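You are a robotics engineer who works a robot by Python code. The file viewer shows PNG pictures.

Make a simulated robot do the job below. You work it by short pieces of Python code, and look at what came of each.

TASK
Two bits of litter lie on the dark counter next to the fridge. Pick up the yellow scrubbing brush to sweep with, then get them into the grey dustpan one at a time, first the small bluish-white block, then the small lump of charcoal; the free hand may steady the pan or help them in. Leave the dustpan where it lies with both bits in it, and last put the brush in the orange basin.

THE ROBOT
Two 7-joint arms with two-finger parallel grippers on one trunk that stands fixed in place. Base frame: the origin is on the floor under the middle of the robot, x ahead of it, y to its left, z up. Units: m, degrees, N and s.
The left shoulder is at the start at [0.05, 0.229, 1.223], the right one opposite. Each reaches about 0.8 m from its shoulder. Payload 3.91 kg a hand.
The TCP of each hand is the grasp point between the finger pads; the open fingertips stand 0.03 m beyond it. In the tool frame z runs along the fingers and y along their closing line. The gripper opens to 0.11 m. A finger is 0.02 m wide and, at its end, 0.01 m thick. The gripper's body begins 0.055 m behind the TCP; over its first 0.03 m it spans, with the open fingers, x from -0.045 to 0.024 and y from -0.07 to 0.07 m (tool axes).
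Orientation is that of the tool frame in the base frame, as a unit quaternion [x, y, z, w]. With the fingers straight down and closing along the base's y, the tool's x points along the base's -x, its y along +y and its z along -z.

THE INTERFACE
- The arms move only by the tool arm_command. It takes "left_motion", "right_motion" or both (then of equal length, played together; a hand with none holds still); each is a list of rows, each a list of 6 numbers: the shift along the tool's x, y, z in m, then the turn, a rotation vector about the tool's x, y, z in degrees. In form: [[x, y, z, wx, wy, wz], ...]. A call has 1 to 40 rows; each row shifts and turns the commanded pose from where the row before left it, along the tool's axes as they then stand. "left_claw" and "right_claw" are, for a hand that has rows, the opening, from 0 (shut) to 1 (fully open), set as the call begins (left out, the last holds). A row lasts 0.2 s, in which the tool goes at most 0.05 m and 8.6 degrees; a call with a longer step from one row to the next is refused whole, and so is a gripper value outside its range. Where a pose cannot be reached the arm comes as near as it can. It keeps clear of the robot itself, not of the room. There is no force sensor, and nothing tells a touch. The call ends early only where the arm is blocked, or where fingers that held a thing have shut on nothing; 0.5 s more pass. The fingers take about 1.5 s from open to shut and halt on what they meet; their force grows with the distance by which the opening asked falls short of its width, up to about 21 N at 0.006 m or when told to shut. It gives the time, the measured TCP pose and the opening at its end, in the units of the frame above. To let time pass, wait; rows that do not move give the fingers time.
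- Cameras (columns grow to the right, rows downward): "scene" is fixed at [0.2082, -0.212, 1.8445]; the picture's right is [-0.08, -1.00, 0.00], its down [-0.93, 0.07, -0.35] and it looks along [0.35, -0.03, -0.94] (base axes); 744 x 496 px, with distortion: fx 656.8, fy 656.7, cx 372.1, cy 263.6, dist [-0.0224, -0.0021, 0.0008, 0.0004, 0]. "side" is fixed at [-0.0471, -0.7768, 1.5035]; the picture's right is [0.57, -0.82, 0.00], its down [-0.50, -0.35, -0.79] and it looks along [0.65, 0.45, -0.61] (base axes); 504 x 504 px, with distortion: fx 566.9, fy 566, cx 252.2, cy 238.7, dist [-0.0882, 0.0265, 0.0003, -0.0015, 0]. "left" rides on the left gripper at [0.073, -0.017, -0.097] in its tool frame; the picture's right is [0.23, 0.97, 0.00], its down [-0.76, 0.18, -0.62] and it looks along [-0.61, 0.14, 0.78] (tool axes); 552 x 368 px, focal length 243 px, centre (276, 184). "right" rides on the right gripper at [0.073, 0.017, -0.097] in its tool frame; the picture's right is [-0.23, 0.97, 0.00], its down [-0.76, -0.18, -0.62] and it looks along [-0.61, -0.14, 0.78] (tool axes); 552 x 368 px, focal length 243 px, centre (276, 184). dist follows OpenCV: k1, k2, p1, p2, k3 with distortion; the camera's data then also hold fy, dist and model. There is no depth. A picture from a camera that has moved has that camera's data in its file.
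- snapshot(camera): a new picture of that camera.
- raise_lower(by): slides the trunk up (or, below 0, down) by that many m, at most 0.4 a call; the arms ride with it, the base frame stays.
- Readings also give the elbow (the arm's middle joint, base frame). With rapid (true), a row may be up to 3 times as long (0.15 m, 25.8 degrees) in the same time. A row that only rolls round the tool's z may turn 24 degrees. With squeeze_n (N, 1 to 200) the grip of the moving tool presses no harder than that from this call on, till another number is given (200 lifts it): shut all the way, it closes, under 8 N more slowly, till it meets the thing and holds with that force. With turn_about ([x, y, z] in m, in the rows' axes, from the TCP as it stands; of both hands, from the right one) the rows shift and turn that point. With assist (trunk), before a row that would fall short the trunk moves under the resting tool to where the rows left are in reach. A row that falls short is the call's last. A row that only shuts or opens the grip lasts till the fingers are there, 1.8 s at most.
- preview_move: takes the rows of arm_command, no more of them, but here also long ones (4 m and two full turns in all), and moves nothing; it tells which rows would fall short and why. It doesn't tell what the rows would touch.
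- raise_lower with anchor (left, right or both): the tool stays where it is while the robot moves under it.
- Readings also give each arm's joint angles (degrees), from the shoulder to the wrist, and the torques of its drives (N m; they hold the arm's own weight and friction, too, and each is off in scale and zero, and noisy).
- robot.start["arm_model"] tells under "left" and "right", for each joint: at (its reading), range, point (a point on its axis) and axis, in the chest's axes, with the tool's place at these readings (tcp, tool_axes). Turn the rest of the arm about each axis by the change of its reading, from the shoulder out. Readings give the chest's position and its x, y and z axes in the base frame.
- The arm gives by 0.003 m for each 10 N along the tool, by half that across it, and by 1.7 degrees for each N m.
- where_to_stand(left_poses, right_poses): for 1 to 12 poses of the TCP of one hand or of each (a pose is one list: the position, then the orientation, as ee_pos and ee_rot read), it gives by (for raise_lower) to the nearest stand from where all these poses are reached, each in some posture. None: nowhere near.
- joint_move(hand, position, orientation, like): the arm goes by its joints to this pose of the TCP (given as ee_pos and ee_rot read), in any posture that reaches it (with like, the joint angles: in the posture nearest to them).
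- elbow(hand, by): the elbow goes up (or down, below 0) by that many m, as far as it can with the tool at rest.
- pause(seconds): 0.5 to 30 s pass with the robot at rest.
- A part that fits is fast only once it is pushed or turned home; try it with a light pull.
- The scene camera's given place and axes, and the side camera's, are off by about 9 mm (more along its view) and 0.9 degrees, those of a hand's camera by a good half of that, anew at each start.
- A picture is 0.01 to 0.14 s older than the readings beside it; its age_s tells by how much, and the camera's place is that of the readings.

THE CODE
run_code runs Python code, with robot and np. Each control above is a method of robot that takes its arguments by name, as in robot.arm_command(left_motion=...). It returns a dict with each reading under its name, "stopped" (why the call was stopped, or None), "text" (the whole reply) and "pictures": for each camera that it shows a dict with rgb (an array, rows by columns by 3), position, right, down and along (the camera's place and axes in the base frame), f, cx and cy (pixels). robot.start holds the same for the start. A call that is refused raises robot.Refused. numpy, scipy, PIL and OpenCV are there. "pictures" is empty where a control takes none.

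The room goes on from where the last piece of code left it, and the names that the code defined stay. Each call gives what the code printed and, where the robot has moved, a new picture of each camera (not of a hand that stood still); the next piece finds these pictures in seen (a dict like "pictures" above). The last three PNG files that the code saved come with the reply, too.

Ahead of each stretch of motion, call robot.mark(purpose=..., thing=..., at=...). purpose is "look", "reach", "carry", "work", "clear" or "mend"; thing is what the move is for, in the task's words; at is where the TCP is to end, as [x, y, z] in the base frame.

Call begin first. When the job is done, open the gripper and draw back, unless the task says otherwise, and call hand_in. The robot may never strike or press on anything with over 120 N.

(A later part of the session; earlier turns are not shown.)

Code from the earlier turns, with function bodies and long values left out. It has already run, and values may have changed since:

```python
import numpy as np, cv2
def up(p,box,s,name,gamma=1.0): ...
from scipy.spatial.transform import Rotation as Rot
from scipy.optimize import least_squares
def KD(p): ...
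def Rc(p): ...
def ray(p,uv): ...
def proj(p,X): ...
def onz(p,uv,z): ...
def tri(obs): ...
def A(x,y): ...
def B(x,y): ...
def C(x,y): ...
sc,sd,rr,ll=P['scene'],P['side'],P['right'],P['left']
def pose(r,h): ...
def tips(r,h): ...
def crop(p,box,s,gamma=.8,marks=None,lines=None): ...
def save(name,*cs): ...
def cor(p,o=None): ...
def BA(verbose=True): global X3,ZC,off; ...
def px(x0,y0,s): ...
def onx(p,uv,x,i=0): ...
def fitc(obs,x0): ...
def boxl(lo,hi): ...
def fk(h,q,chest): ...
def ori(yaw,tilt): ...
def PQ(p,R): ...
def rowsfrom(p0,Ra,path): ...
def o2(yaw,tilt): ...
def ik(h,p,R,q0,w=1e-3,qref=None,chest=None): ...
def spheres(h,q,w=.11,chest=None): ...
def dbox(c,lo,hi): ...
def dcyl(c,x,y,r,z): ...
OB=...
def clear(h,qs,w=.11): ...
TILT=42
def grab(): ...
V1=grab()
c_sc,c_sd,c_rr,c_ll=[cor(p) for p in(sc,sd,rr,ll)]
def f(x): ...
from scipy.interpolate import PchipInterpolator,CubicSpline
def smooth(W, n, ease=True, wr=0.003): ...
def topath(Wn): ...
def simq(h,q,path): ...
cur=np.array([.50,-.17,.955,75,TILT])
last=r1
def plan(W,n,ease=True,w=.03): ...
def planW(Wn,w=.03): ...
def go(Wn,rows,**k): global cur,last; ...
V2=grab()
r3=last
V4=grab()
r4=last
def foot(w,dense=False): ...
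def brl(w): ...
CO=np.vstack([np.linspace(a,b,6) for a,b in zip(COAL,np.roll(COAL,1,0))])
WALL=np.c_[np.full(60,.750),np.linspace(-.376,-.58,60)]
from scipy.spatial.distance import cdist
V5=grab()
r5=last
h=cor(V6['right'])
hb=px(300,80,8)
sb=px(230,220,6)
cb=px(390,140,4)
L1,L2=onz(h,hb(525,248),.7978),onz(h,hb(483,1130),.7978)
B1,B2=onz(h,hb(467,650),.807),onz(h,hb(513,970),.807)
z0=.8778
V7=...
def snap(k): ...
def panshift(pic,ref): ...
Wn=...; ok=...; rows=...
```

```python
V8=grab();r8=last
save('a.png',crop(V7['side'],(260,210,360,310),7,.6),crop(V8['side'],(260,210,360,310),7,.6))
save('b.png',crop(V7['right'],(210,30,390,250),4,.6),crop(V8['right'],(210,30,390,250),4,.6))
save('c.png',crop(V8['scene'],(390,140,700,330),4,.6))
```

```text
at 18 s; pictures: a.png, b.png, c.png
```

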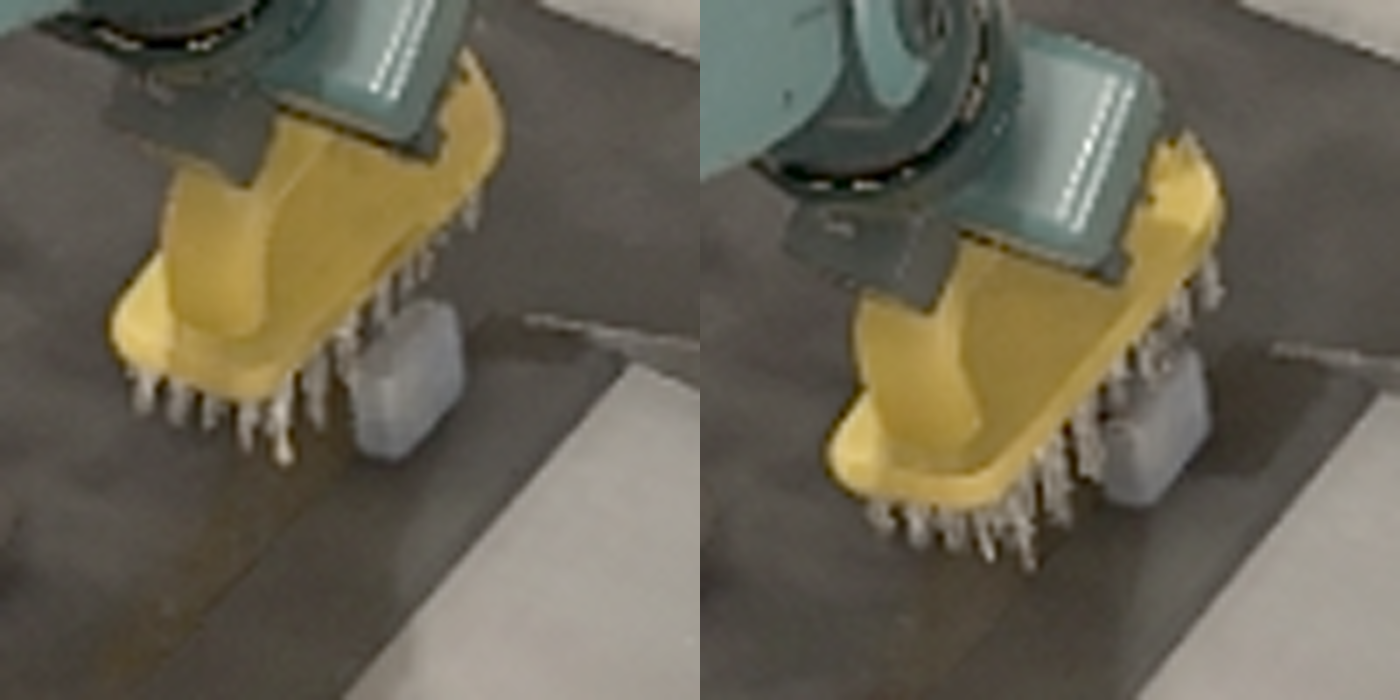

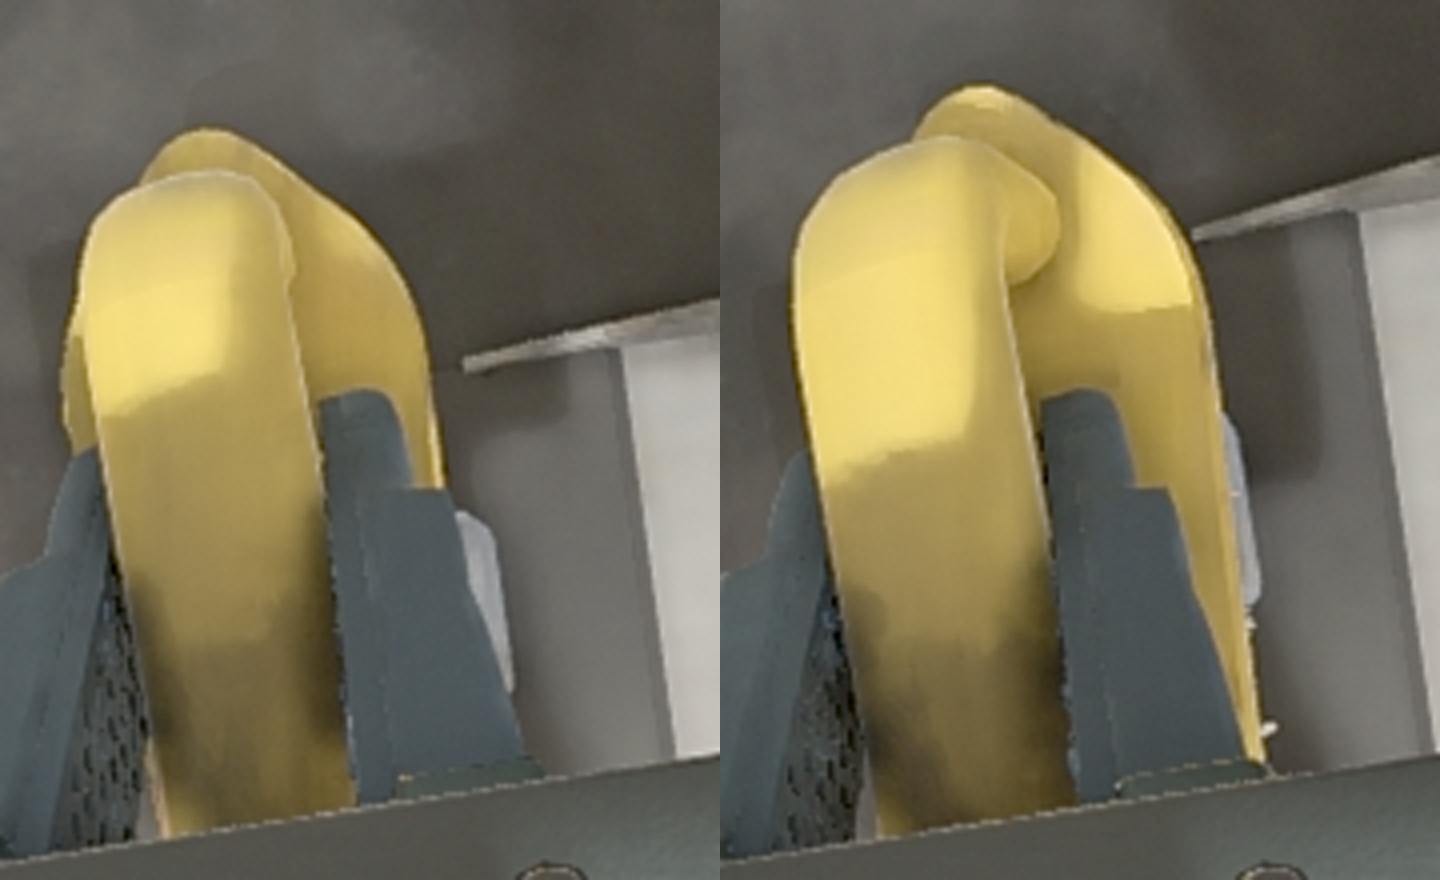

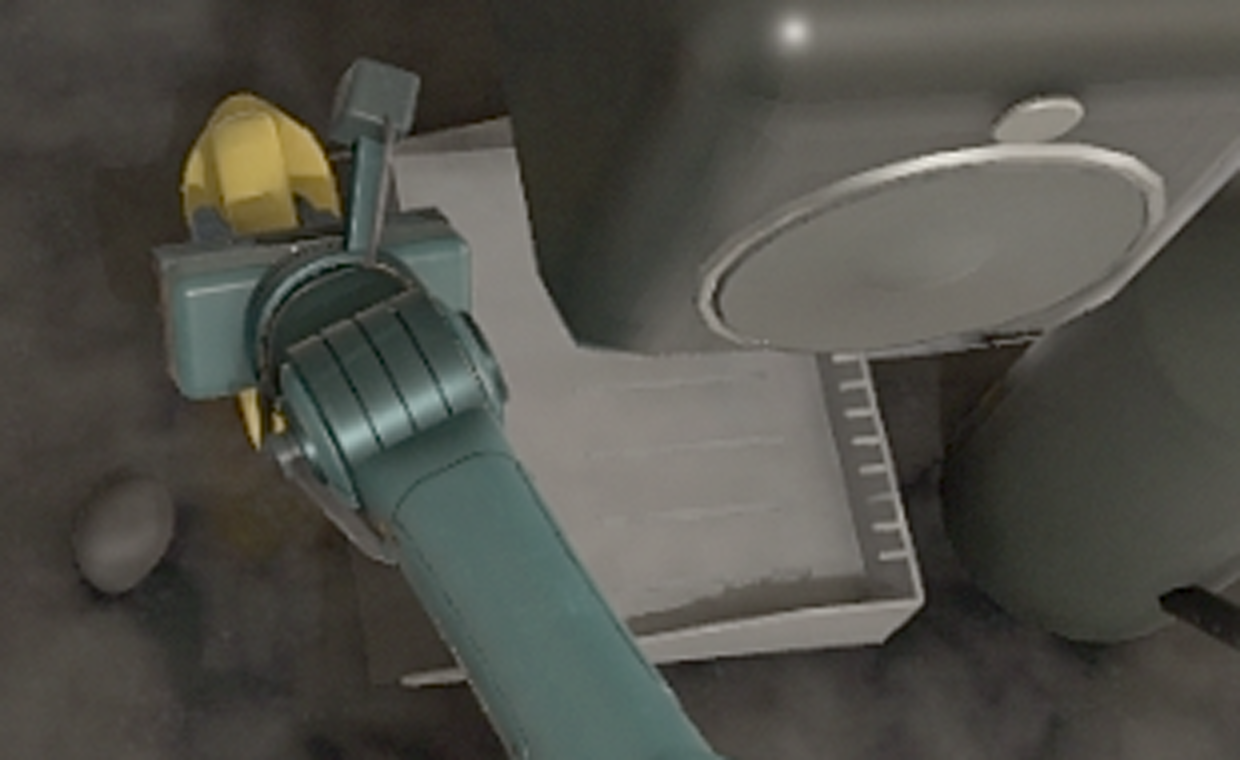

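```python
sb=px(230,220,5);cb=px(390,140,4)
print('near tip',tri([(c_sd,sb(232,585)),(c_sc,cb(402,681))])[0]-X3['wall tip near'],'back',tri([(c_sd,sb(822,757)),(c_sc,cb(923,599))])[0]-X3['back top near'],'far tip',onz(c_sd,sb(559,200),.801)-X3['wall tip far'])
Wn=np.array([[.6685,-.3855,.890,4,TILT],[.669,-.3845,.900,4,TILT],[.669,-.381,.906,4,TILT],[.670,-.371,.906,4,TILT],[.671,-.365,.904,4,TILT]])
Wn,rows,ok=planW(Wn)
if ok:
    robot.mark(purpose='mend',thing='lift the yellow scrubbing brush off the small bluish-white block',at=list(map(float,Wn[-1,:3])))
    go(Wn,rows)
    V9={k:snap(k) for k in('side','right','scene')};r9=last
    save('a.png',crop(V7['side'],(260,210,360,310),7,.6),crop(V9['side'],(250,210,350,310),7,.6))
    save('b.png',crop(V7['right'],(210,30,390,250),4,.6),crop(V9['right'],(210,30,400,250),4,.6))
```

```text
near tip [ 0.0011 -0.0513  0.0001] back [ 0.0058 -0.052  -0.    ] far tip [ 0.0006 -0.0479 -0.0006]
max step 0.010062305898749067 0.0 q end [  74.5   45.5  -98.    61.6 -109.3   28.    26.3] min j4 58.08201480718107
{'spk': (0.02, 'fore', 2), 'jug': (0.205, 'body', 0), 'rim': (0.224, 'body', 4), 'cab': (0.22, 'fore', 3), 'fridge': (0.466, 'upper', 4), 'can': (0.307, 'body', 4)}
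every row is in reach
stopped None t 19.0 pos [ 0.6719 -0.3648  0.9047] err [0.0009 0.0002 0.0007] [0.0313 0.1237 0.0667] w 0.0262
q [74.3, 45.3, -97.6, 61.3, -108.8, 28.2, 25.5] tq [10.1, 2.49, 8.16, 0.14, -0.44, -0.75, 0.06] elbow [0.2721, -0.4369, 1.1581] chest [0.0008, -0.0008, 1.223]
at 19 s; pictures: scene, right, side, a.png, b.png
```

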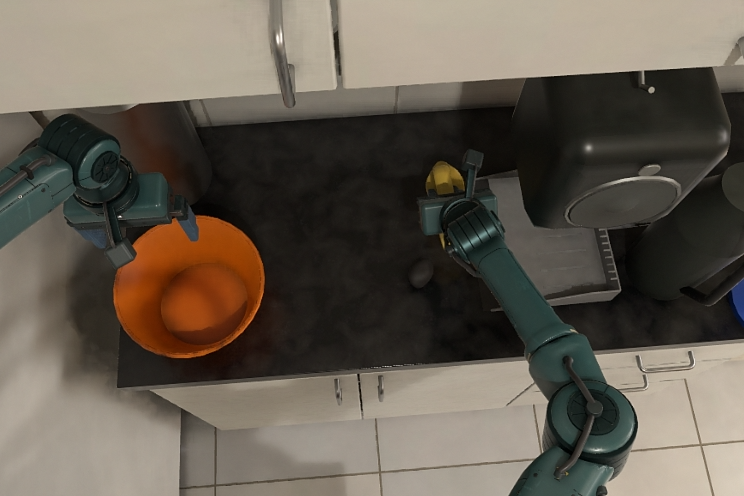

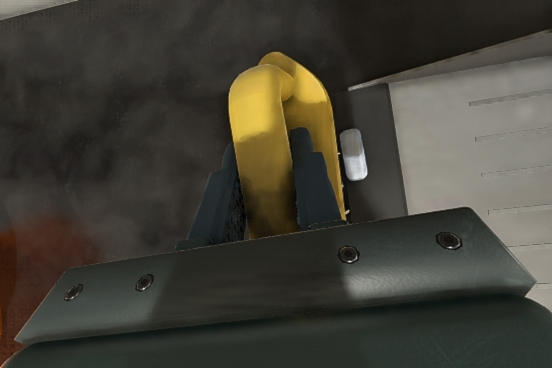

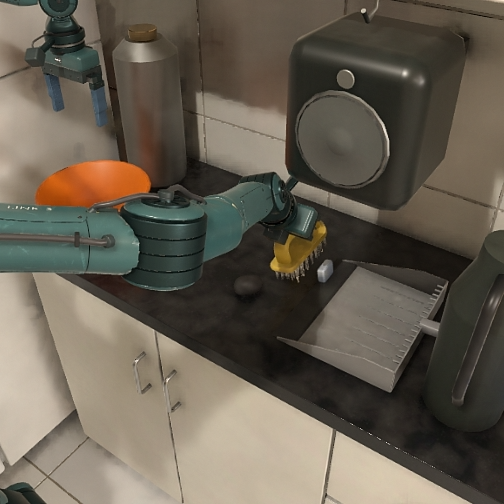

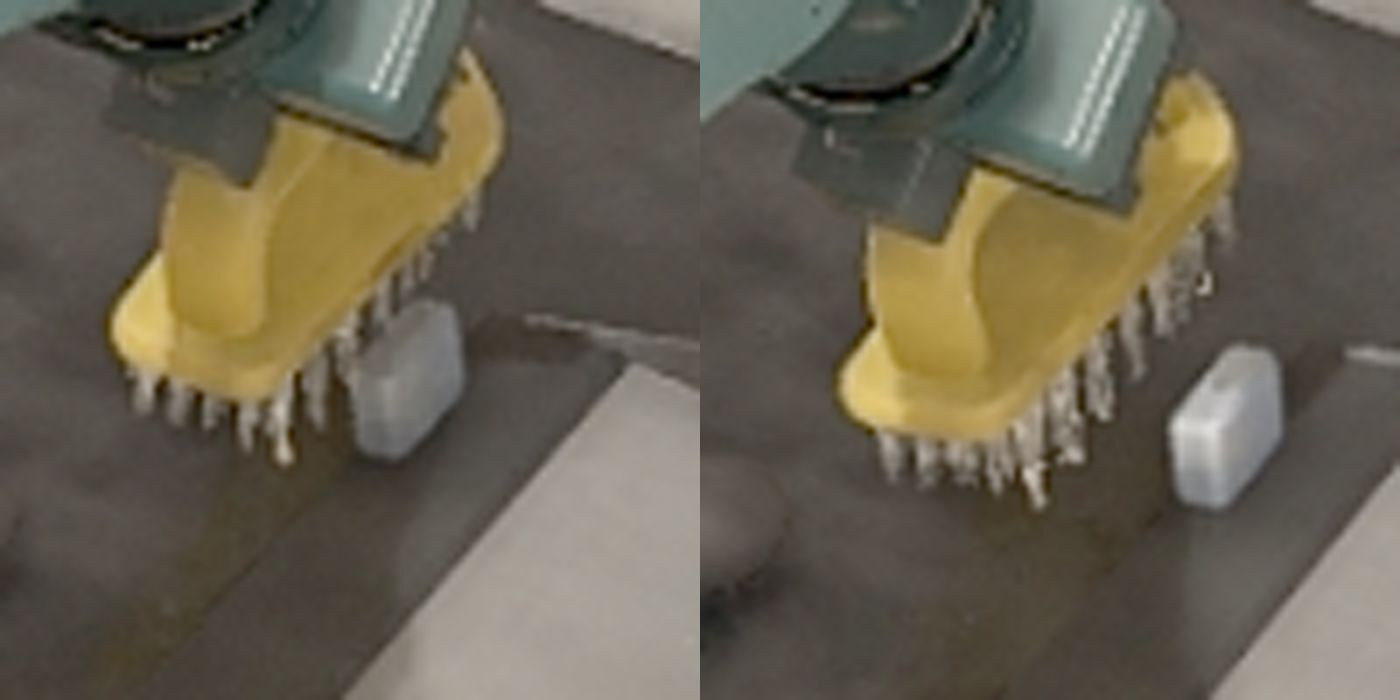

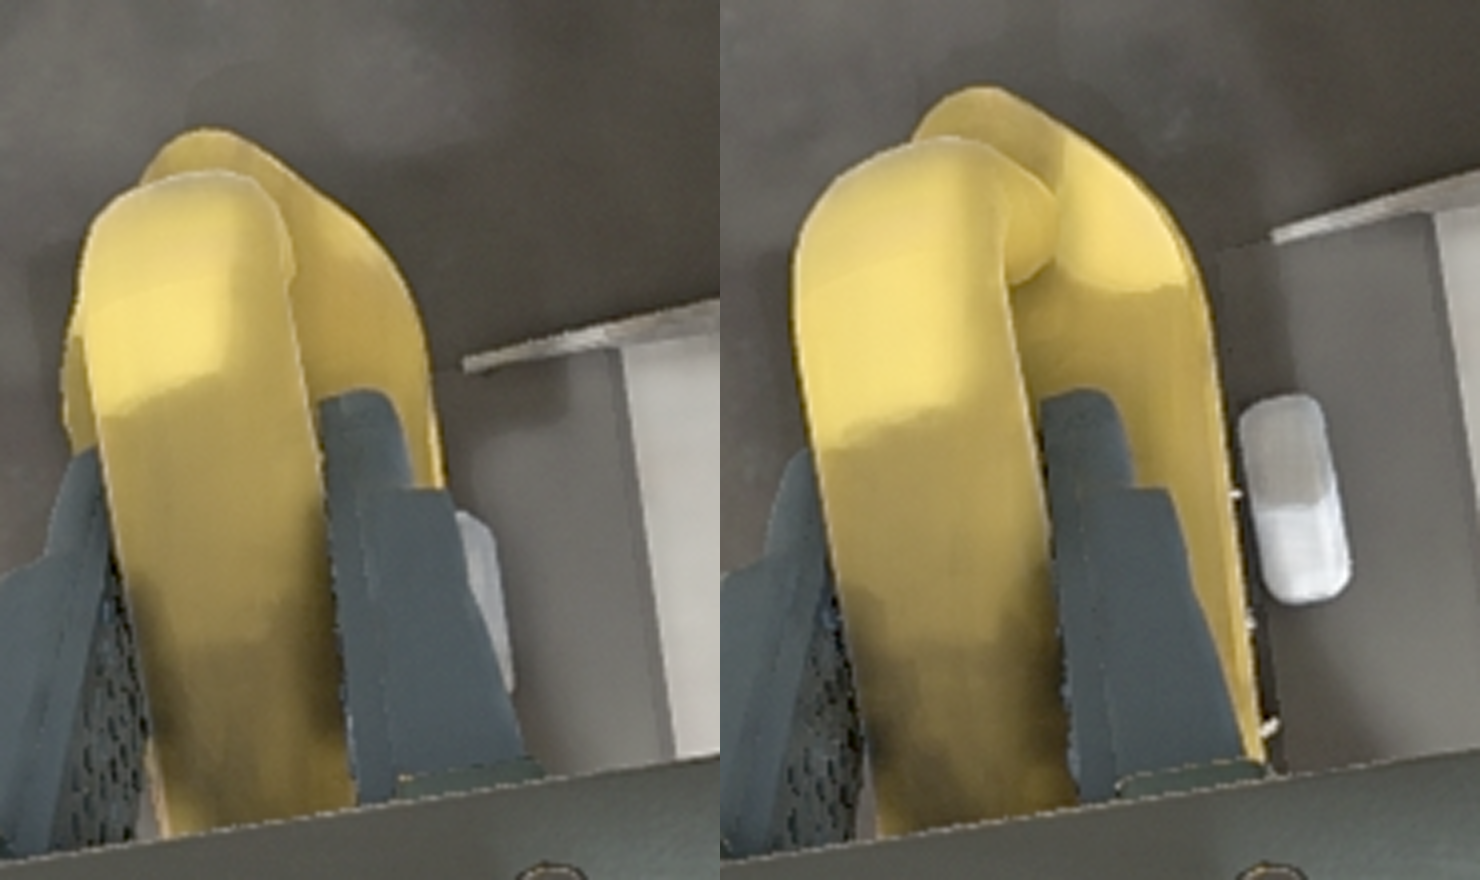

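```python
def contour_rays(p,box,step=6):
    x0,y0,x1,y1=box;s=3
    im=cv2.resize(np.array(p['rgb'])[y0:y1,x0:x1],None,fx=s,fy=s,interpolation=cv2.INTER_CUBIC).astype(float)
    R_,G_,B_=im[...,0],im[...,1],im[...,2]
    Y=(R_+G_)/2-B_
    m=((Y>40)&(G_>.72*R_)&(R_>G_*.98)).astype(np.uint8)
    Lm=cv2.dilate(((R_+G_)*m),np.ones((9,9)))
    m=(m&((R_+G_)>.55*Lm)).astype(np.uint8)
    m=cv2.morphologyEx(m,cv2.MORPH_CLOSE,np.ones((9,9)));m=cv2.morphologyEx(m,cv2.MORPH_OPEN,np.ones((7,7)))
    cs,_=cv2.findContours(m,cv2.RETR_EXTERNAL,cv2.CHAIN_APPROX_NONE)
    mb=cv2.GaussianBlur(m.astype(float),(0,0),3);gy,gx=np.gradient(mb);out=[];vis=im.astype(np.uint8).copy()
    ib=cv2.GaussianBlur(im,(0,0),2)
    for c in cs:
        if len(c)<60: continue
        for x,y in c[::step,0]:
            n=-np.array([gx[y,x],gy[y,x]]);n/=np.linalg.norm(n)+1e-9
            X,Yy=int(x+12*n[0]),int(y+12*n[1])
            if not(0<=X<m.shape[1] and 0<=Yy<m.shape[0]): continue
            r_,g_,b_=ib[Yy,X]
            if r_>=g_+.5 and r_>b_ and r_<75:
                out.append((x0+(x+.5+.5*n[0])/s-.5,y0+(y+.5+.5*n[1])/s-.5));cv2.circle(vis,(int(x),int(y)),1,(255,0,0),-1)
    q=cor(p);D=np.array([ray(q,u)[1] for u in out]);return np.array(q['position']),D,vis
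RB=o2(0,TILT)   # tool orientation in the nominal brush frame
def to_nom(r,o,D):
    p,R=pose(r,'right');M=RB*R.inv();return M.apply(o-p),M.apply(D)
old=[];new=[];vis=[]
for p,r,box,st in[(sc,r3,(245,270,365,335),6),(sd,r3,(110,210,200,290),6),(rr,r3,(405,65,552,150),8),(V1['right'],r3,(245,45,380,220),8),(V2['right'],r3,(210,50,345,240),8),(V4['side'],r4,(180,170,280,260),5),(V5['side'],r5,(225,200,315,280),5),(V7['right'],r5,(210,50,345,160),4)]:
    rr_=r
    o,D,v=contour_rays(p,box,st);vis.append(v)
    if p is V7['right']:
        o,D,v=contour_rays(V5['right'],box,st)
    old.append(to_nom(r,o,D))
vis2=[]
for p,r,box,st in[(V9['side'],r9,(255,210,345,290),3),(V8['side'],r8,(265,215,350,295),3),(V9['right'],r9,(210,35,365,230),4),(V9['scene'],r9,(410,145,485,260),3),(V8['scene'],r8,(420,145,495,260),3)]:
    o,D,v=contour_rays(p,box,st);vis2.append(v);new.append(to_nom(r,o,D))
save('a.png',*vis);save('b.png',*vis2)
SK=np.array([-.09,-.04,0,.04,.055,.07,.08,.09])
def sdf(X,m):
    s,t,u=X[...,0],np.abs(X[...,1]),X[...,2]
    F=PchipInterpolator(SK,m[:8]);sc_=np.clip(s,-.09,.09);sl=F(sc_,1);w=F(sc_)+sl*(s-sc_)
    d1=(t-w)/np.sqrt(1+sl**2);d2=m[8]-s;rc=m[9]
    d=np.hypot(np.maximum(d1+rc,0),np.maximum(d2+rc,0))+np.minimum(np.maximum(d1,d2)+rc,0)-rc
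    e=np.maximum(u-m[10],m[11]-u);r=.003
    plate=np.hypot(np.maximum(d+r,0),np.maximum(e+r,0))+np.minimum(np.maximum(d,e)+r,0)-r
    a=np.maximum(s-m[12],m[13]-s)+m[15];b=u-m[14]+m[15]
    g=np.hypot(np.maximum(a,0),np.maximum(b,0))+np.minimum(np.maximum(a,b),0)-m[15]
    hd=np.hypot(g,np.maximum(t-(m[16]-m[17]),0))-m[17]
    return np.minimum(plate,np.maximum(hd,m[10]-.004-u))
def silres(views,m,T):
    R=Rot.from_rotvec(T[3:]).inv();out=[]
    for o,D in views:
        o=R.apply(o-T[:3]);D=R.apply(D);t0=D@(np.array([0,0,-.025])-o)
        X=o+D[:,None,:]*(t0[:,None]+np.linspace(-.09,.09,121))[...,None]
        out.append(sdf(X,m).min(1)/(0.0005+0.001*np.linalg.norm(o)))
    return np.concatenate(out)
m0=np.array([.023,.027,.029,.03,.027,.018,.009,-.006,-.08,.01,-.038,-.05,.058,-.06,-.002,.016,.0135,.009])
s=least_squares(lambda x:np.r_[silres(old,x[:18],np.r_[0,x[18],0,0,0,x[19]]),(x[:18]-m0)/.003],np.r_[m0,0,0],loss='soft_l1',x_scale=.003,diff_step=None,max_nfev=30)
MB=s.x[:18];T_old=np.r_[0,s.x[18],0,0,0,s.x[19]];print(MB,T_old,np.median(np.abs(s.fun)))
s0=least_squares(lambda T:np.r_[silres(old[5:],MB,T),T[:3]/.003,T[3:]/.05],T_old,loss='soft_l1',x_scale=[.003]*3+[.05]*3);print('held before',s0.x[:3],np.degrees(s0.x[3:]))
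s=least_squares(lambda T:np.r_[silres(new,MB,T),T[:3]/[.005,.001,.005]],[0,0,0,-.22,-.07,0],loss='soft_l1',x_scale=[.003]*3+[.05]*3)
T_new=s.x;print('now',T_new[:3],np.degrees(T_new[3:]),np.median(np.abs(s.fun)),np.sqrt(np.diag(np.linalg.inv(s.jac.T@s.jac))))
```

```text
[ 0.0246  0.0333  0.0344  0.0363  0.034   0.0244  0.0219  0.0105 -0.084
  0.0099 -0.0443 -0.045   0.0603 -0.0676  0.0075  0.0226  0.014   0.0002] [0.     0.0005 0.     0.     0.     0.0175] 0.1559278724060909
held before [ 0.0002  0.0007 -0.0004] [-0.0785  0.0247  1.1326]
now [-0.0004  0.0008 -0.0001] [-12.4992  -4.3427  -2.6669] 0.14380357641662767 [0.0003 0.0002 0.0004 0.0018 0.0014 0.0074]
at 19 s; pictures: b.png
```

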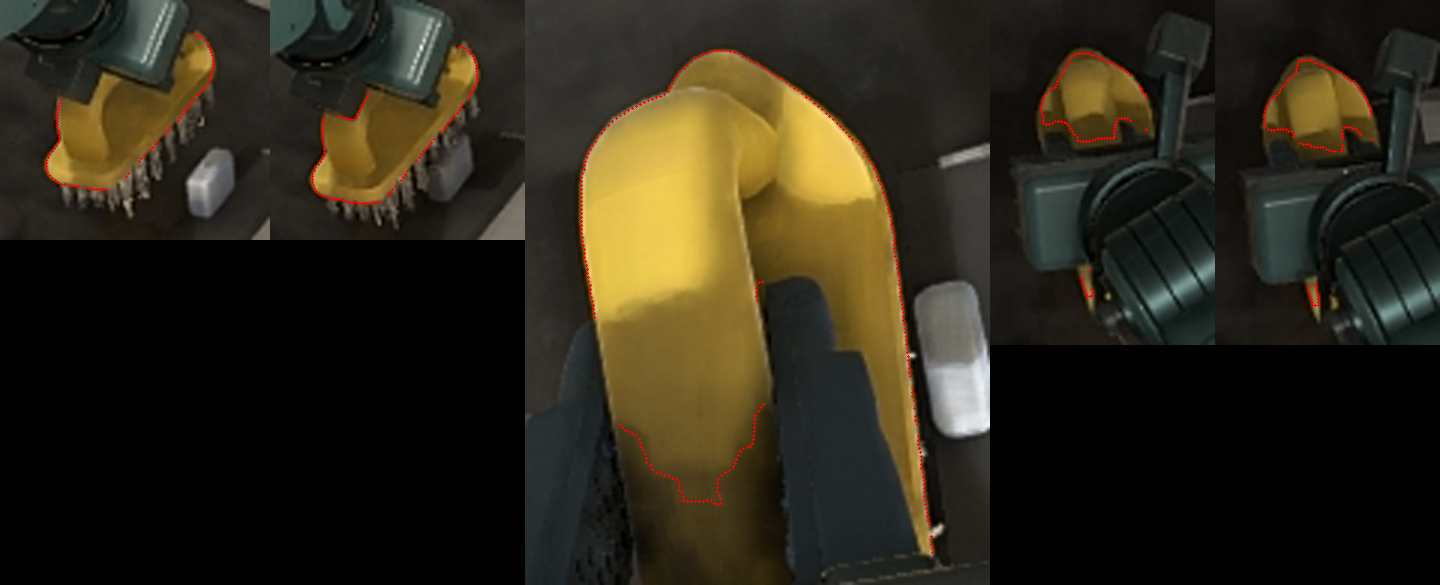

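```python
def keep(views,m,T,th):
    out=[]
    for o,D in views:
        r=silres([(o,D)],m,T)*(0.0005+0.001*np.linalg.norm(o));out.append((o,D[np.abs(r)<th]))
    return out
MB=m0.copy();T_old=np.zeros(6)
for th in(.005,.0025):
    ok_=keep(old,MB,T_old,th)
    s=least_squares(lambda x:np.r_[silres(ok_,x[:18],np.r_[0,x[18],0,0,0,x[19]]),(x[:18]-m0)/.002],np.r_[MB,T_old[1],T_old[5]],loss='soft_l1',x_scale=.003,max_nfev=25)
    MB=s.x[:18];T_old=np.r_[0,s.x[18],0,0,0,s.x[19]]
print(MB,T_old,np.median(np.abs(s.fun)),[len(v[1]) for v in ok_])
s0=least_squares(lambda T:np.r_[silres(ok_[5:],MB,T),T[:3]/.003,T[3:]/.05],T_old,loss='soft_l1',x_scale=[.003]*3+[.05]*3);print('held before',s0.x[:3],np.degrees(s0.x[3:]))
T_new=np.r_[0,0,0,np.radians([-12.5,-4.3,0])]
for th in(.005,.003,.002):
    nk=keep(new,MB,T_new,th)
    s=least_squares(lambda T:np.r_[silres(nk,MB,T),T[:3]/[.005,.001,.005]],T_new,loss='soft_l1',x_scale=[.003]*3+[.05]*3);T_new=s.x
    print('now',T_new[:3],np.degrees(T_new[3:]),np.median(np.abs(s.fun)),[len(v[1]) for v in nk])
h=cor(V9['right']);hb=px(210,30,4)
print('block top',tri([(h,hb(1297-720,498)),(c_sd,px(250,210,7)(1226-700,385))]))
print('lip',onz(h,hb(1215-720,255),.7978),onz(h,hb(1278-720,700),.7978),'tip',onz(h,hb(1272-720,237),.801))
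print('block corners',[onz(h,hb(u-720,v),.826) for u,v in[(1240,420),(1322,405),(1352,570),(1268,590)]])
```

```text
[ 0.0213  0.0248  0.0272  0.0301  0.0272  0.0171  0.0085 -0.0126 -0.0757
  0.01   -0.0354 -0.0513  0.051  -0.0603 -0.0008  0.0195  0.015   0.0117] [0.     0.0013 0.     0.     0.     0.018 ] 0.4721173483700524 [100, 70, 105, 118, 108, 69, 61, 145]
held before [ 0.0004  0.0015 -0.0011] [ 0.2124 -0.209   0.8626]
now [-0.0015  0.0001  0.0046] [-11.8206  -0.2983   0.4691] 0.41900490388751577 [85, 91, 228, 65, 74]
now [-0.0012  0.0005  0.0042] [-12.4105  -0.1559   0.3593] 0.3708818192783462 [86, 92, 216, 61, 69]
now [-0.0013  0.0006  0.0042] [-12.4925  -0.1701   0.2973] 0.3448798499970639 [84, 91, 213, 58, 51]
block top (array([ 0.6899, -0.4186,  0.8289]), [array([ 0.8, -0.7]), array([-0.4,  0.1])])
lip [ 0.7517 -0.4122  0.7978] [ 0.6495 -0.4143  0.7978] tip [ 0.7524 -0.4246  0.801 ]
block corners [array([ 0.7066, -0.4095,  0.826 ]), array([ 0.7074, -0.4253,  0.826 ]), array([ 0.6746, -0.427 ,  0.826 ]), array([ 0.6725, -0.411 ,  0.826 ])]
at 19 s; pictures: none, as the robot has not moved
```

```python
r7={'right_ee_pos':[0.7011,-0.37,0.9033],'right_ee_rot':(Rot.from_rotvec(np.radians([-0.2696,0.0073,0.0803]))*o2(3.5,TILT)).as_quat()}
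a7=px(260,210,7);a9=px(250,210,7)
Fe=[((287,462),(340,505),-.0762),((143,413),(193,478),-.075),((470,228),(528,243),-.075),((110,328),(138,392),-.044),((505,130),(540,150),-.044)]
def nom_pt(r,p,uv,u):
    o,d=ray(p,uv);o,d=to_nom(r,o,d);return o+d*(u-o[2])/d[2]
XB=np.array([nom_pt(r7,c_sd,a7(*a),u) for a,b,u in Fe]);print(XB)
def world(r,X):
    p,R=pose(r,'right');return p+(R*RB.inv()).apply(X)
for T in (np.r_[0,0,0,np.radians([-12.5,-4.3,0])],np.r_[-.0017,-.0009,.0053,np.radians([-12.7,0,-.5])]):
    print(proj(c_sd,world(r9,Rot.from_rotvec(T[3:]).apply(XB)+T[:3]))-np.array([a9(*b) for a,b,u in Fe]))
def plate_lines(r,T,m=MB):
    ss=np.r_[np.linspace(m[8]+.004,.083,30)];w=PchipInterpolator(SK,m[:8])(ss)
    O=np.vstack([[m[8],.014],np.c_[ss,w],np.c_[ss,-w][::-1],[m[8],-.014],[m[8],.014]])
    return [world(r,Rot.from_rotvec(T[3:]).apply(np.c_[O,np.full(len(O),u)])+T[:3]) for u in(m[10]-.002,m[11]+.002)]
save('a.png',crop(cor(V7['side']),(260,210,360,310),7,.6,lines=plate_lines(r7,s0.x)),crop(cor(V9['side']),(250,210,350,310),7,.6,lines=plate_lines(r9,T_new)))
```

```text
[[-0.0622 -0.0229 -0.0762]
 [-0.0651  0.0181 -0.075 ]
 [ 0.0508 -0.022  -0.075 ]
 [-0.0722  0.0246 -0.044 ]
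 [ 0.058  -0.0268 -0.044 ]]
[[ 1.3744  1.3907]
 [ 1.6049  1.88  ]
 [ 0.4865  0.6493]
 [ 0.9096  2.78  ]
 [ 0.1093 -1.1366]]
[[-0.2665 -0.2629]
 [-0.219   0.1554]
 [-0.0864  2.3755]
 [-0.5075 -0.1271]
 [ 0.0486  0.0662]]
at 19 s; pictures: a.png
```

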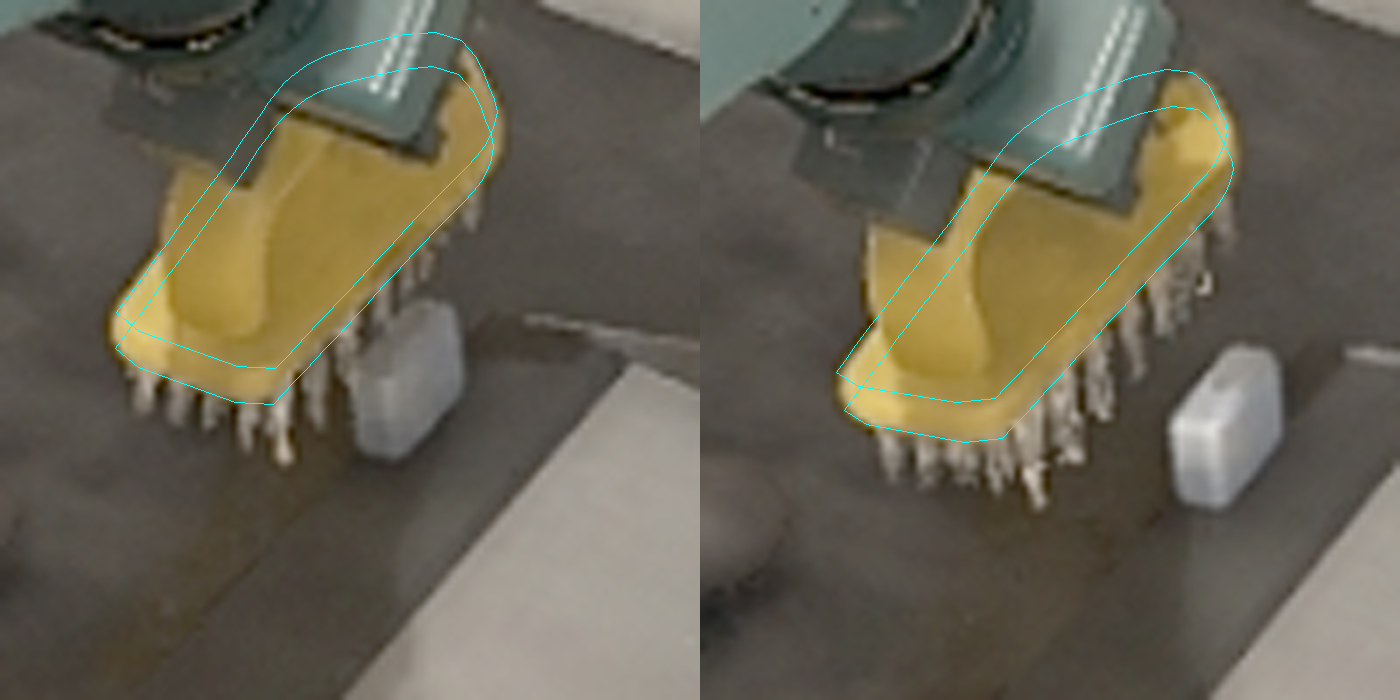

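```python
TREL=np.r_[-.0017,-.0009,.0053,np.radians([-12.7,0,0])]
def Rb(w): return Rot.from_euler('ZYX',[w[3],-w[5],w[4]],degrees=True)   # yaw, roll, nose-up pitch
def tool(w):
    Rn=Rb(w)*Rot.from_rotvec(TREL[3:]).inv();return np.array(w[:3])-Rn.apply(TREL[:3]),Rn*RB
def brush_of(p,R):
    Rn=R*RB.inv();e=(Rn*Rot.from_rotvec(TREL[3:])).as_euler('ZYX',degrees=True);return np.r_[p+Rn.apply(TREL[:3]),e[0],e[2],-e[1]]
cb_=brush_of(cur[:3],o2(cur[3],cur[4]));print(cb_)
def smoothB(W,n,ease=True,wr=.002):
    W=np.array(W,float);d=np.linalg.norm(np.diff(W*([1,1,1]+[wr]*(W.shape[1]-3)),axis=0),axis=1);t=np.r_[0,np.cumsum(d)]
    v=np.minimum(1,np.minimum(np.arange(n)+.7,n-np.arange(n)-.3)/2.5) if ease else np.ones(n)
    return PchipInterpolator(t,W)(np.cumsum(v)/v.sum()*t[-1])
def planB(Wn,w=.03):
    Wn=np.array(Wn,float);path=[tool(x) for x in Wn];rows=rowsfrom(*tool(cb_),path)
    qs=simq('right',np.array(last['right_joint angles']),path);M=np.array(rows)
    print('max step',np.linalg.norm(M[:,:3],axis=1).max().round(4),np.linalg.norm(M[:,3:],axis=1).max().round(1),'q end',np.round(qs[-1],1))
    print(clear('right',qs,w));pv=robot.preview_move(right_motion=rows);print(pv['text'])
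    return Wn,rows,'every row is in reach' in pv['text']
def goB(Wn,rows,**k):
    global cb_,last
    last=robot.arm_command(right_motion=rows,**k);cb_=np.array(Wn[-1]);b=brush_of(*pose(last,'right'))
    print('stopped',last['stopped'],'t',last['clock'],'brush',b,'err',b-cb_,'w',last['right_gripper_width'])
    print('q',last['right_joint angles'],'tq',last['right_joint torques'],'elbow',last['right_elbow'])
def at(w): return [round(float(x),4) for x in tool(w)[0]]
Wn=np.vstack([smoothB([cb_,[.662,-.368,.888,4,-3,0],[.659,-.377,.8795,4,0,0]],4,ease=False),[[.658,-.387,.8797,4,0,0],[.657,-.399,.8814,4,0,0],[.656,-.406,.8825,4,0,0]]])
for w in Wn:
    F=foot(w,True);print(np.round(w,4),'coal',cdist(F,CO).min().round(3),'wall',cdist(F,WALL+[.001,-.048]).min().round(3))
Wn,rows,ok=planB(Wn)
if ok:
    robot.mark(purpose='work',thing='sweep the small bluish-white block into the grey dustpan',at=at([.652,-.47,.883,3,0,0]))
    goB(Wn,rows)
    s10=snap('side');print('pan',panshift(s10,V7['side']),panshift(V9['side'],V7['side']));save('a.png',crop(s10,(230,220,450,400),5,.6))
```

```text
[  0.6694  -0.366    0.9093   4.     -12.7     -0.    ]
[ 0.6665 -0.3663  0.901   4.     -8.6056 -0.    ] coal 0.008 wall 0.044
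[ 0.6638 -0.3671  0.8932  4.     -5.126  -0.    ] coal 0.008 wall 0.045
[ 0.6613 -0.3689  0.886   4.     -2.2461  0.    ] coal 0.01 wall 0.046
[ 0.659  -0.377   0.8795  4.      0.      0.    ] coal 0.017 wall 0.041
[ 0.658  -0.387   0.8797  4.      0.      0.    ] coal 0.027 wall 0.034
[ 0.657  -0.399   0.8814  4.      0.      0.    ] coal 0.039 wall 0.025
[ 0.656  -0.406   0.8825  4.      0.      0.    ] coal 0.046 wall 0.021
max step 0.0122 4.1 q end [ 62.9  47.2 -81.6  51.1 -76.6  28.3  -9.7]
{'spk': (0.031, 'fore', 0), 'jug': (0.176, 'body', 6), 'rim': (0.224, 'body', 0), 'cab': (0.23, 'fore', 0), 'fridge': (0.466, 'upper', 6), 'can': (0.312, 'body', 0)}
every row is in reach
stopped None t 21.0 brush [ 0.6565 -0.4053  0.8834  4.0571 -0.2316  0.0548] err [ 0.0005  0.0007  0.0009  0.0571 -0.2316  0.0548] w 0.0262
q [63.5, 47.1, -83.0, 51.0, -75.8, 27.8, -10.0] tq [9.12, 5.06, 6.12, 0.53, -0.09, -0.59, 0.1] elbow [0.2547, -0.4436, 1.1279]
pan (array([12.6667,  6.6667]), 0.9834076166152954) (array([12.6667,  6.6667]), 0.982914388179779)
at 21 s; pictures: scene, right, side, a.png
```

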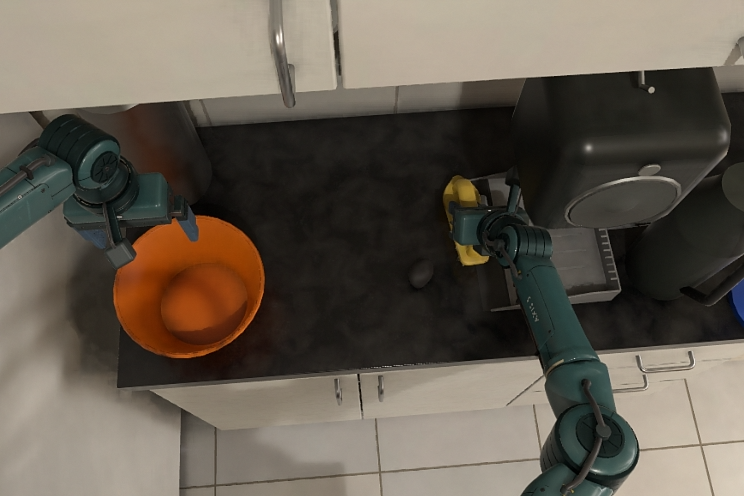

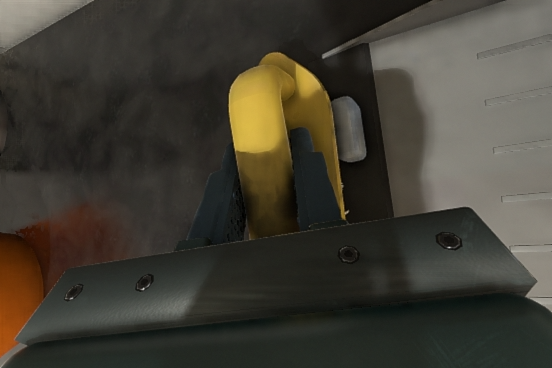

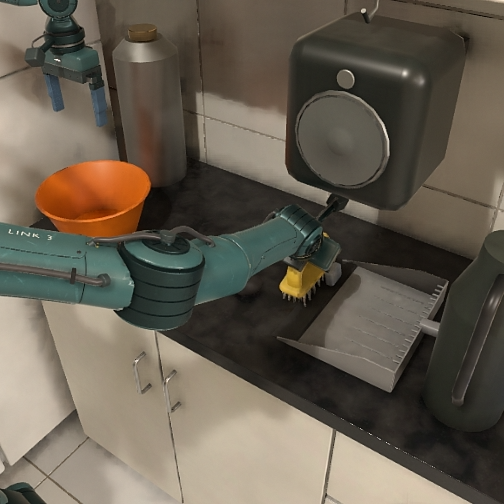

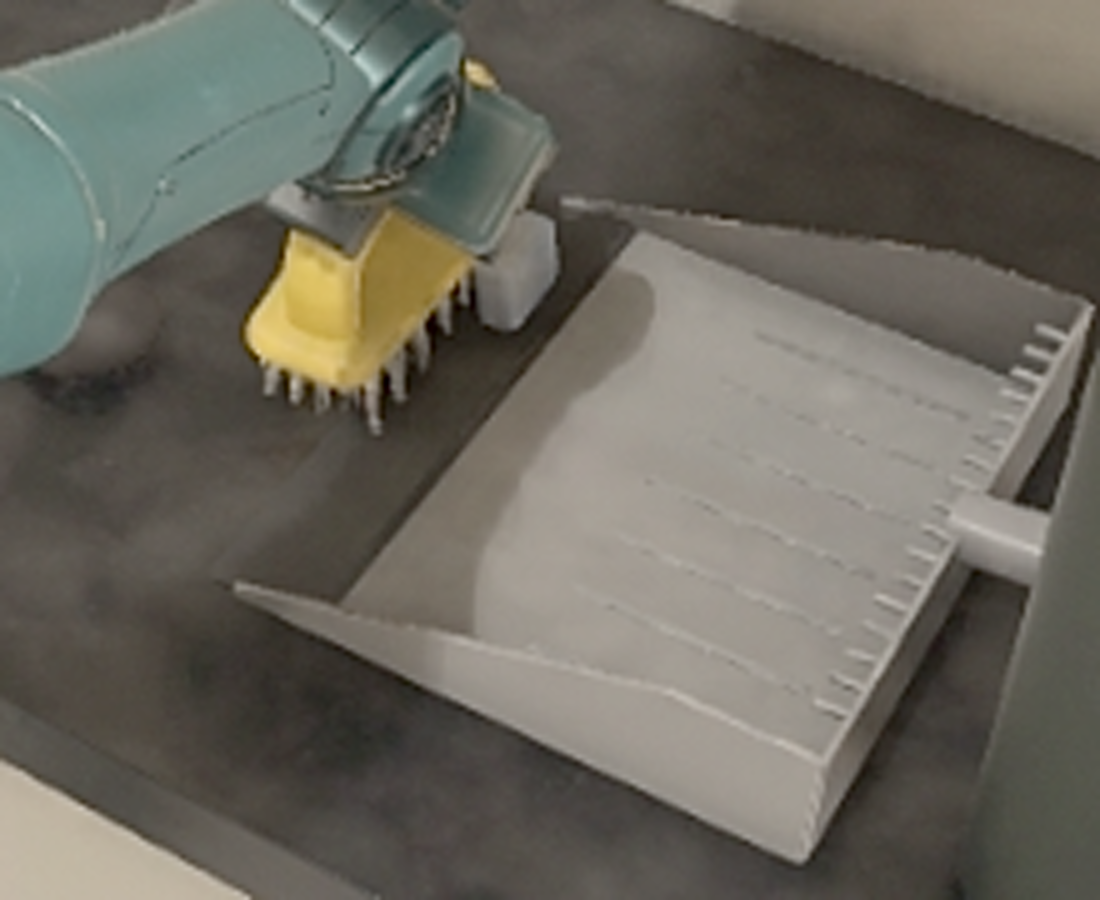

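```python
Wn=smoothB([cb_,[.654,-.428,.8850,3.5,0,0],[.652,-.470,.8830,2,0,0]],7)
Wn,rows,ok=planB(Wn)
if ok:
    goB(Wn,rows)
    s11=snap('side');print('pan',panshift(s11,V7['side']));save('a.png',crop(s11,(250,220,470,400),5,.6))
```

```text
max step 0.0131 0.5 q end [ 61.   46.5 -74.9  39.  -66.6  33.9 -26.2]
{'spk': (0.038, 'fore', 1), 'jug': (0.113, 'body', 6), 'rim': (0.268, 'body', 0), 'cab': (0.255, 'fore', 1), 'fridge': (0.466, 'upper', 6), 'can': (0.364, 'body', 0)}
every row is in reach
stopped None t 22.6 brush [ 0.6509 -0.4694  0.8829  1.9271 -0.03   -0.0669] err [-0.0011  0.0006 -0.0001 -0.0729 -0.03   -0.0669] w 0.0263
q [60.9, 46.6, -74.7, 39.2, -66.8, 34.0, -26.0] tq [9.54, 5.49, 6.34, 1.36, 0.29, -0.68, 0.08] elbow [0.2513, -0.442, 1.1181]
pan (array([12.6667,  6.6667]), 0.9826440811157227)
at 23 s; pictures: scene, right, side, a.png
```

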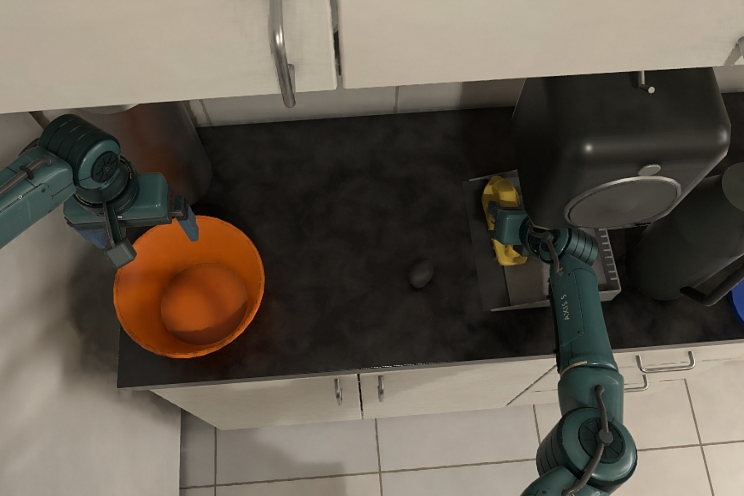

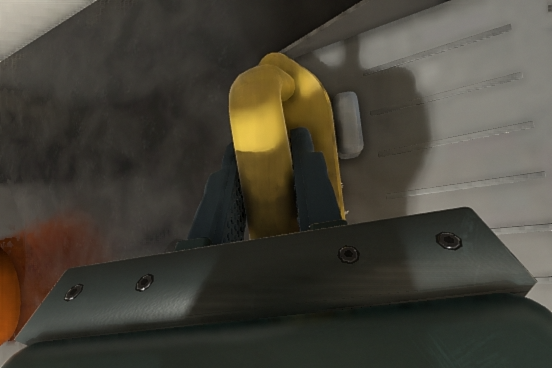

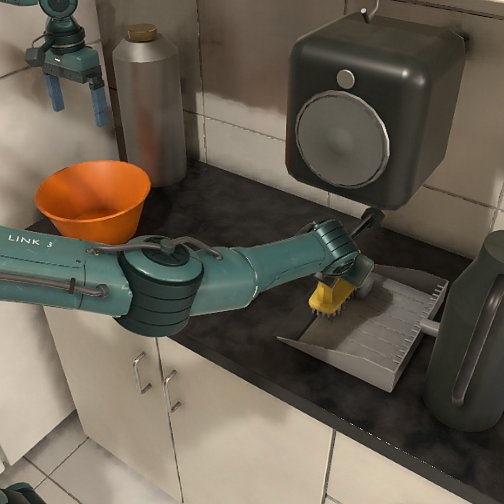

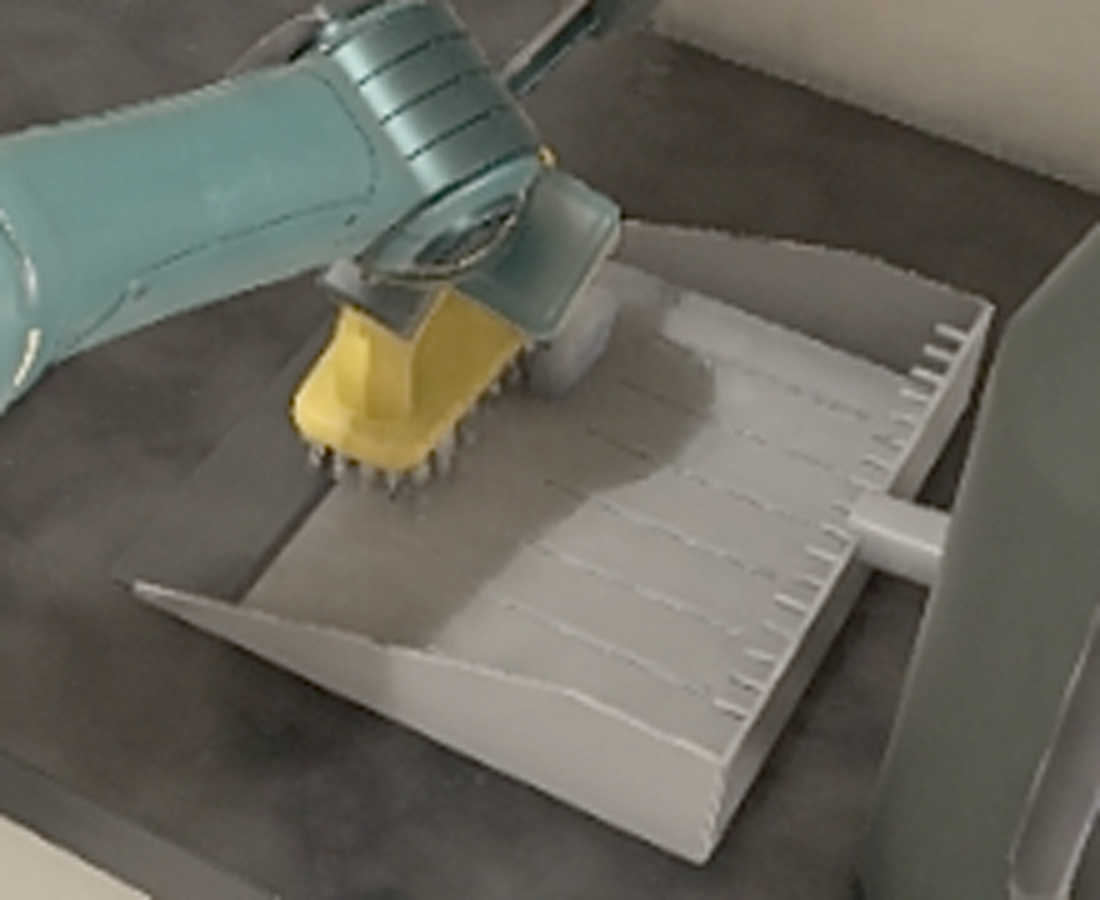

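```python
Wn=np.array([[.650,-.477,.8825,0,0,0],[.647,-.488,.8820,-3,0,0],[.645,-.494,.8815,-4,0,0]])
Wn,rows,ok=planB(Wn)
if ok:
    goB(Wn,rows)
    s12=snap('side');d,v=panshift(s12,V7['side']);print('pan',d,v);save('a.png',crop(s12,(250,220,470,400),5,.6))
    if np.linalg.norm(d-[12.67,6.67])<1.2:
        Wn=np.vstack([[[.645,-.4890,.8805,-4,0,0],[.645,-.4875,.8765,-4,0,0]],smoothB([[.645,-.4875,.8752,-4,0,0],[.643,-.433,.8752,-4,0,0]],8)])
        Wn,rows,ok=planB(Wn)
        if ok:
            robot.mark(purpose='mend',thing='draw the grey dustpan back to where it lay',at=at(Wn[-1]))
            goB(Wn,rows)
            s13=snap('side');save('b.png',crop(s13,(230,220,450,400),5,.6))
```

```text
max step 0.0115 3.0 q end [ 60.9  48.7 -77.   40.5 -69.   30.5 -18.7]
{'spk': (0.043, 'wrist', 0), 'jug': (0.092, 'body', 2), 'rim': (0.331, 'body', 0), 'cab': (0.26, 'fore', 0), 'fridge': (0.466, 'upper', 2), 'can': (0.428, 'body', 0)}
every row is in reach
stopped None t 23.6 brush [ 0.6449 -0.4941  0.8822 -3.6604  0.146  -0.2875] err [-0.0001 -0.0001  0.0007  0.3396  0.146  -0.2875] w 0.0263
q [60.9, 48.6, -76.6, 40.2, -68.7, 31.1, -19.3] tq [9.28, 6.45, 6.42, 0.53, 0.25, -0.69, 0.03] elbow [0.2426, -0.4496, 1.1232]
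pan [12.6667  6.6667] 0.9826170802116394
max step 0.0092 0.0 q end [ 64.4  50.7 -88.3  55.  -84.   22.7   6.7]
{'spk': (0.045, 'wrist', 0), 'jug': (0.097, 'body', 0), 'rim': (0.282, 'body', 9), 'cab': (0.263, 'fore', 0), 'fridge': (0.466, 'upper', 9), 'can': (0.386, 'body', 9)}
every row is in reach
stopped None t 26.0 brush [ 0.6428 -0.4342  0.8783 -4.212  -0.1365  0.2821] err [-0.0002 -0.0012  0.0031 -0.212  -0.1365  0.2821] w 0.0263
q [66.1, 50.7, -91.3, 54.9, -82.2, 21.6, 6.7] tq [6.96, 1.25, 4.54, 2.23, 0.19, -0.03, 0.13] elbow [0.2432, -0.4558, 1.1348]
at 26 s; pictures: scene, right, side, a.png, b.png
```

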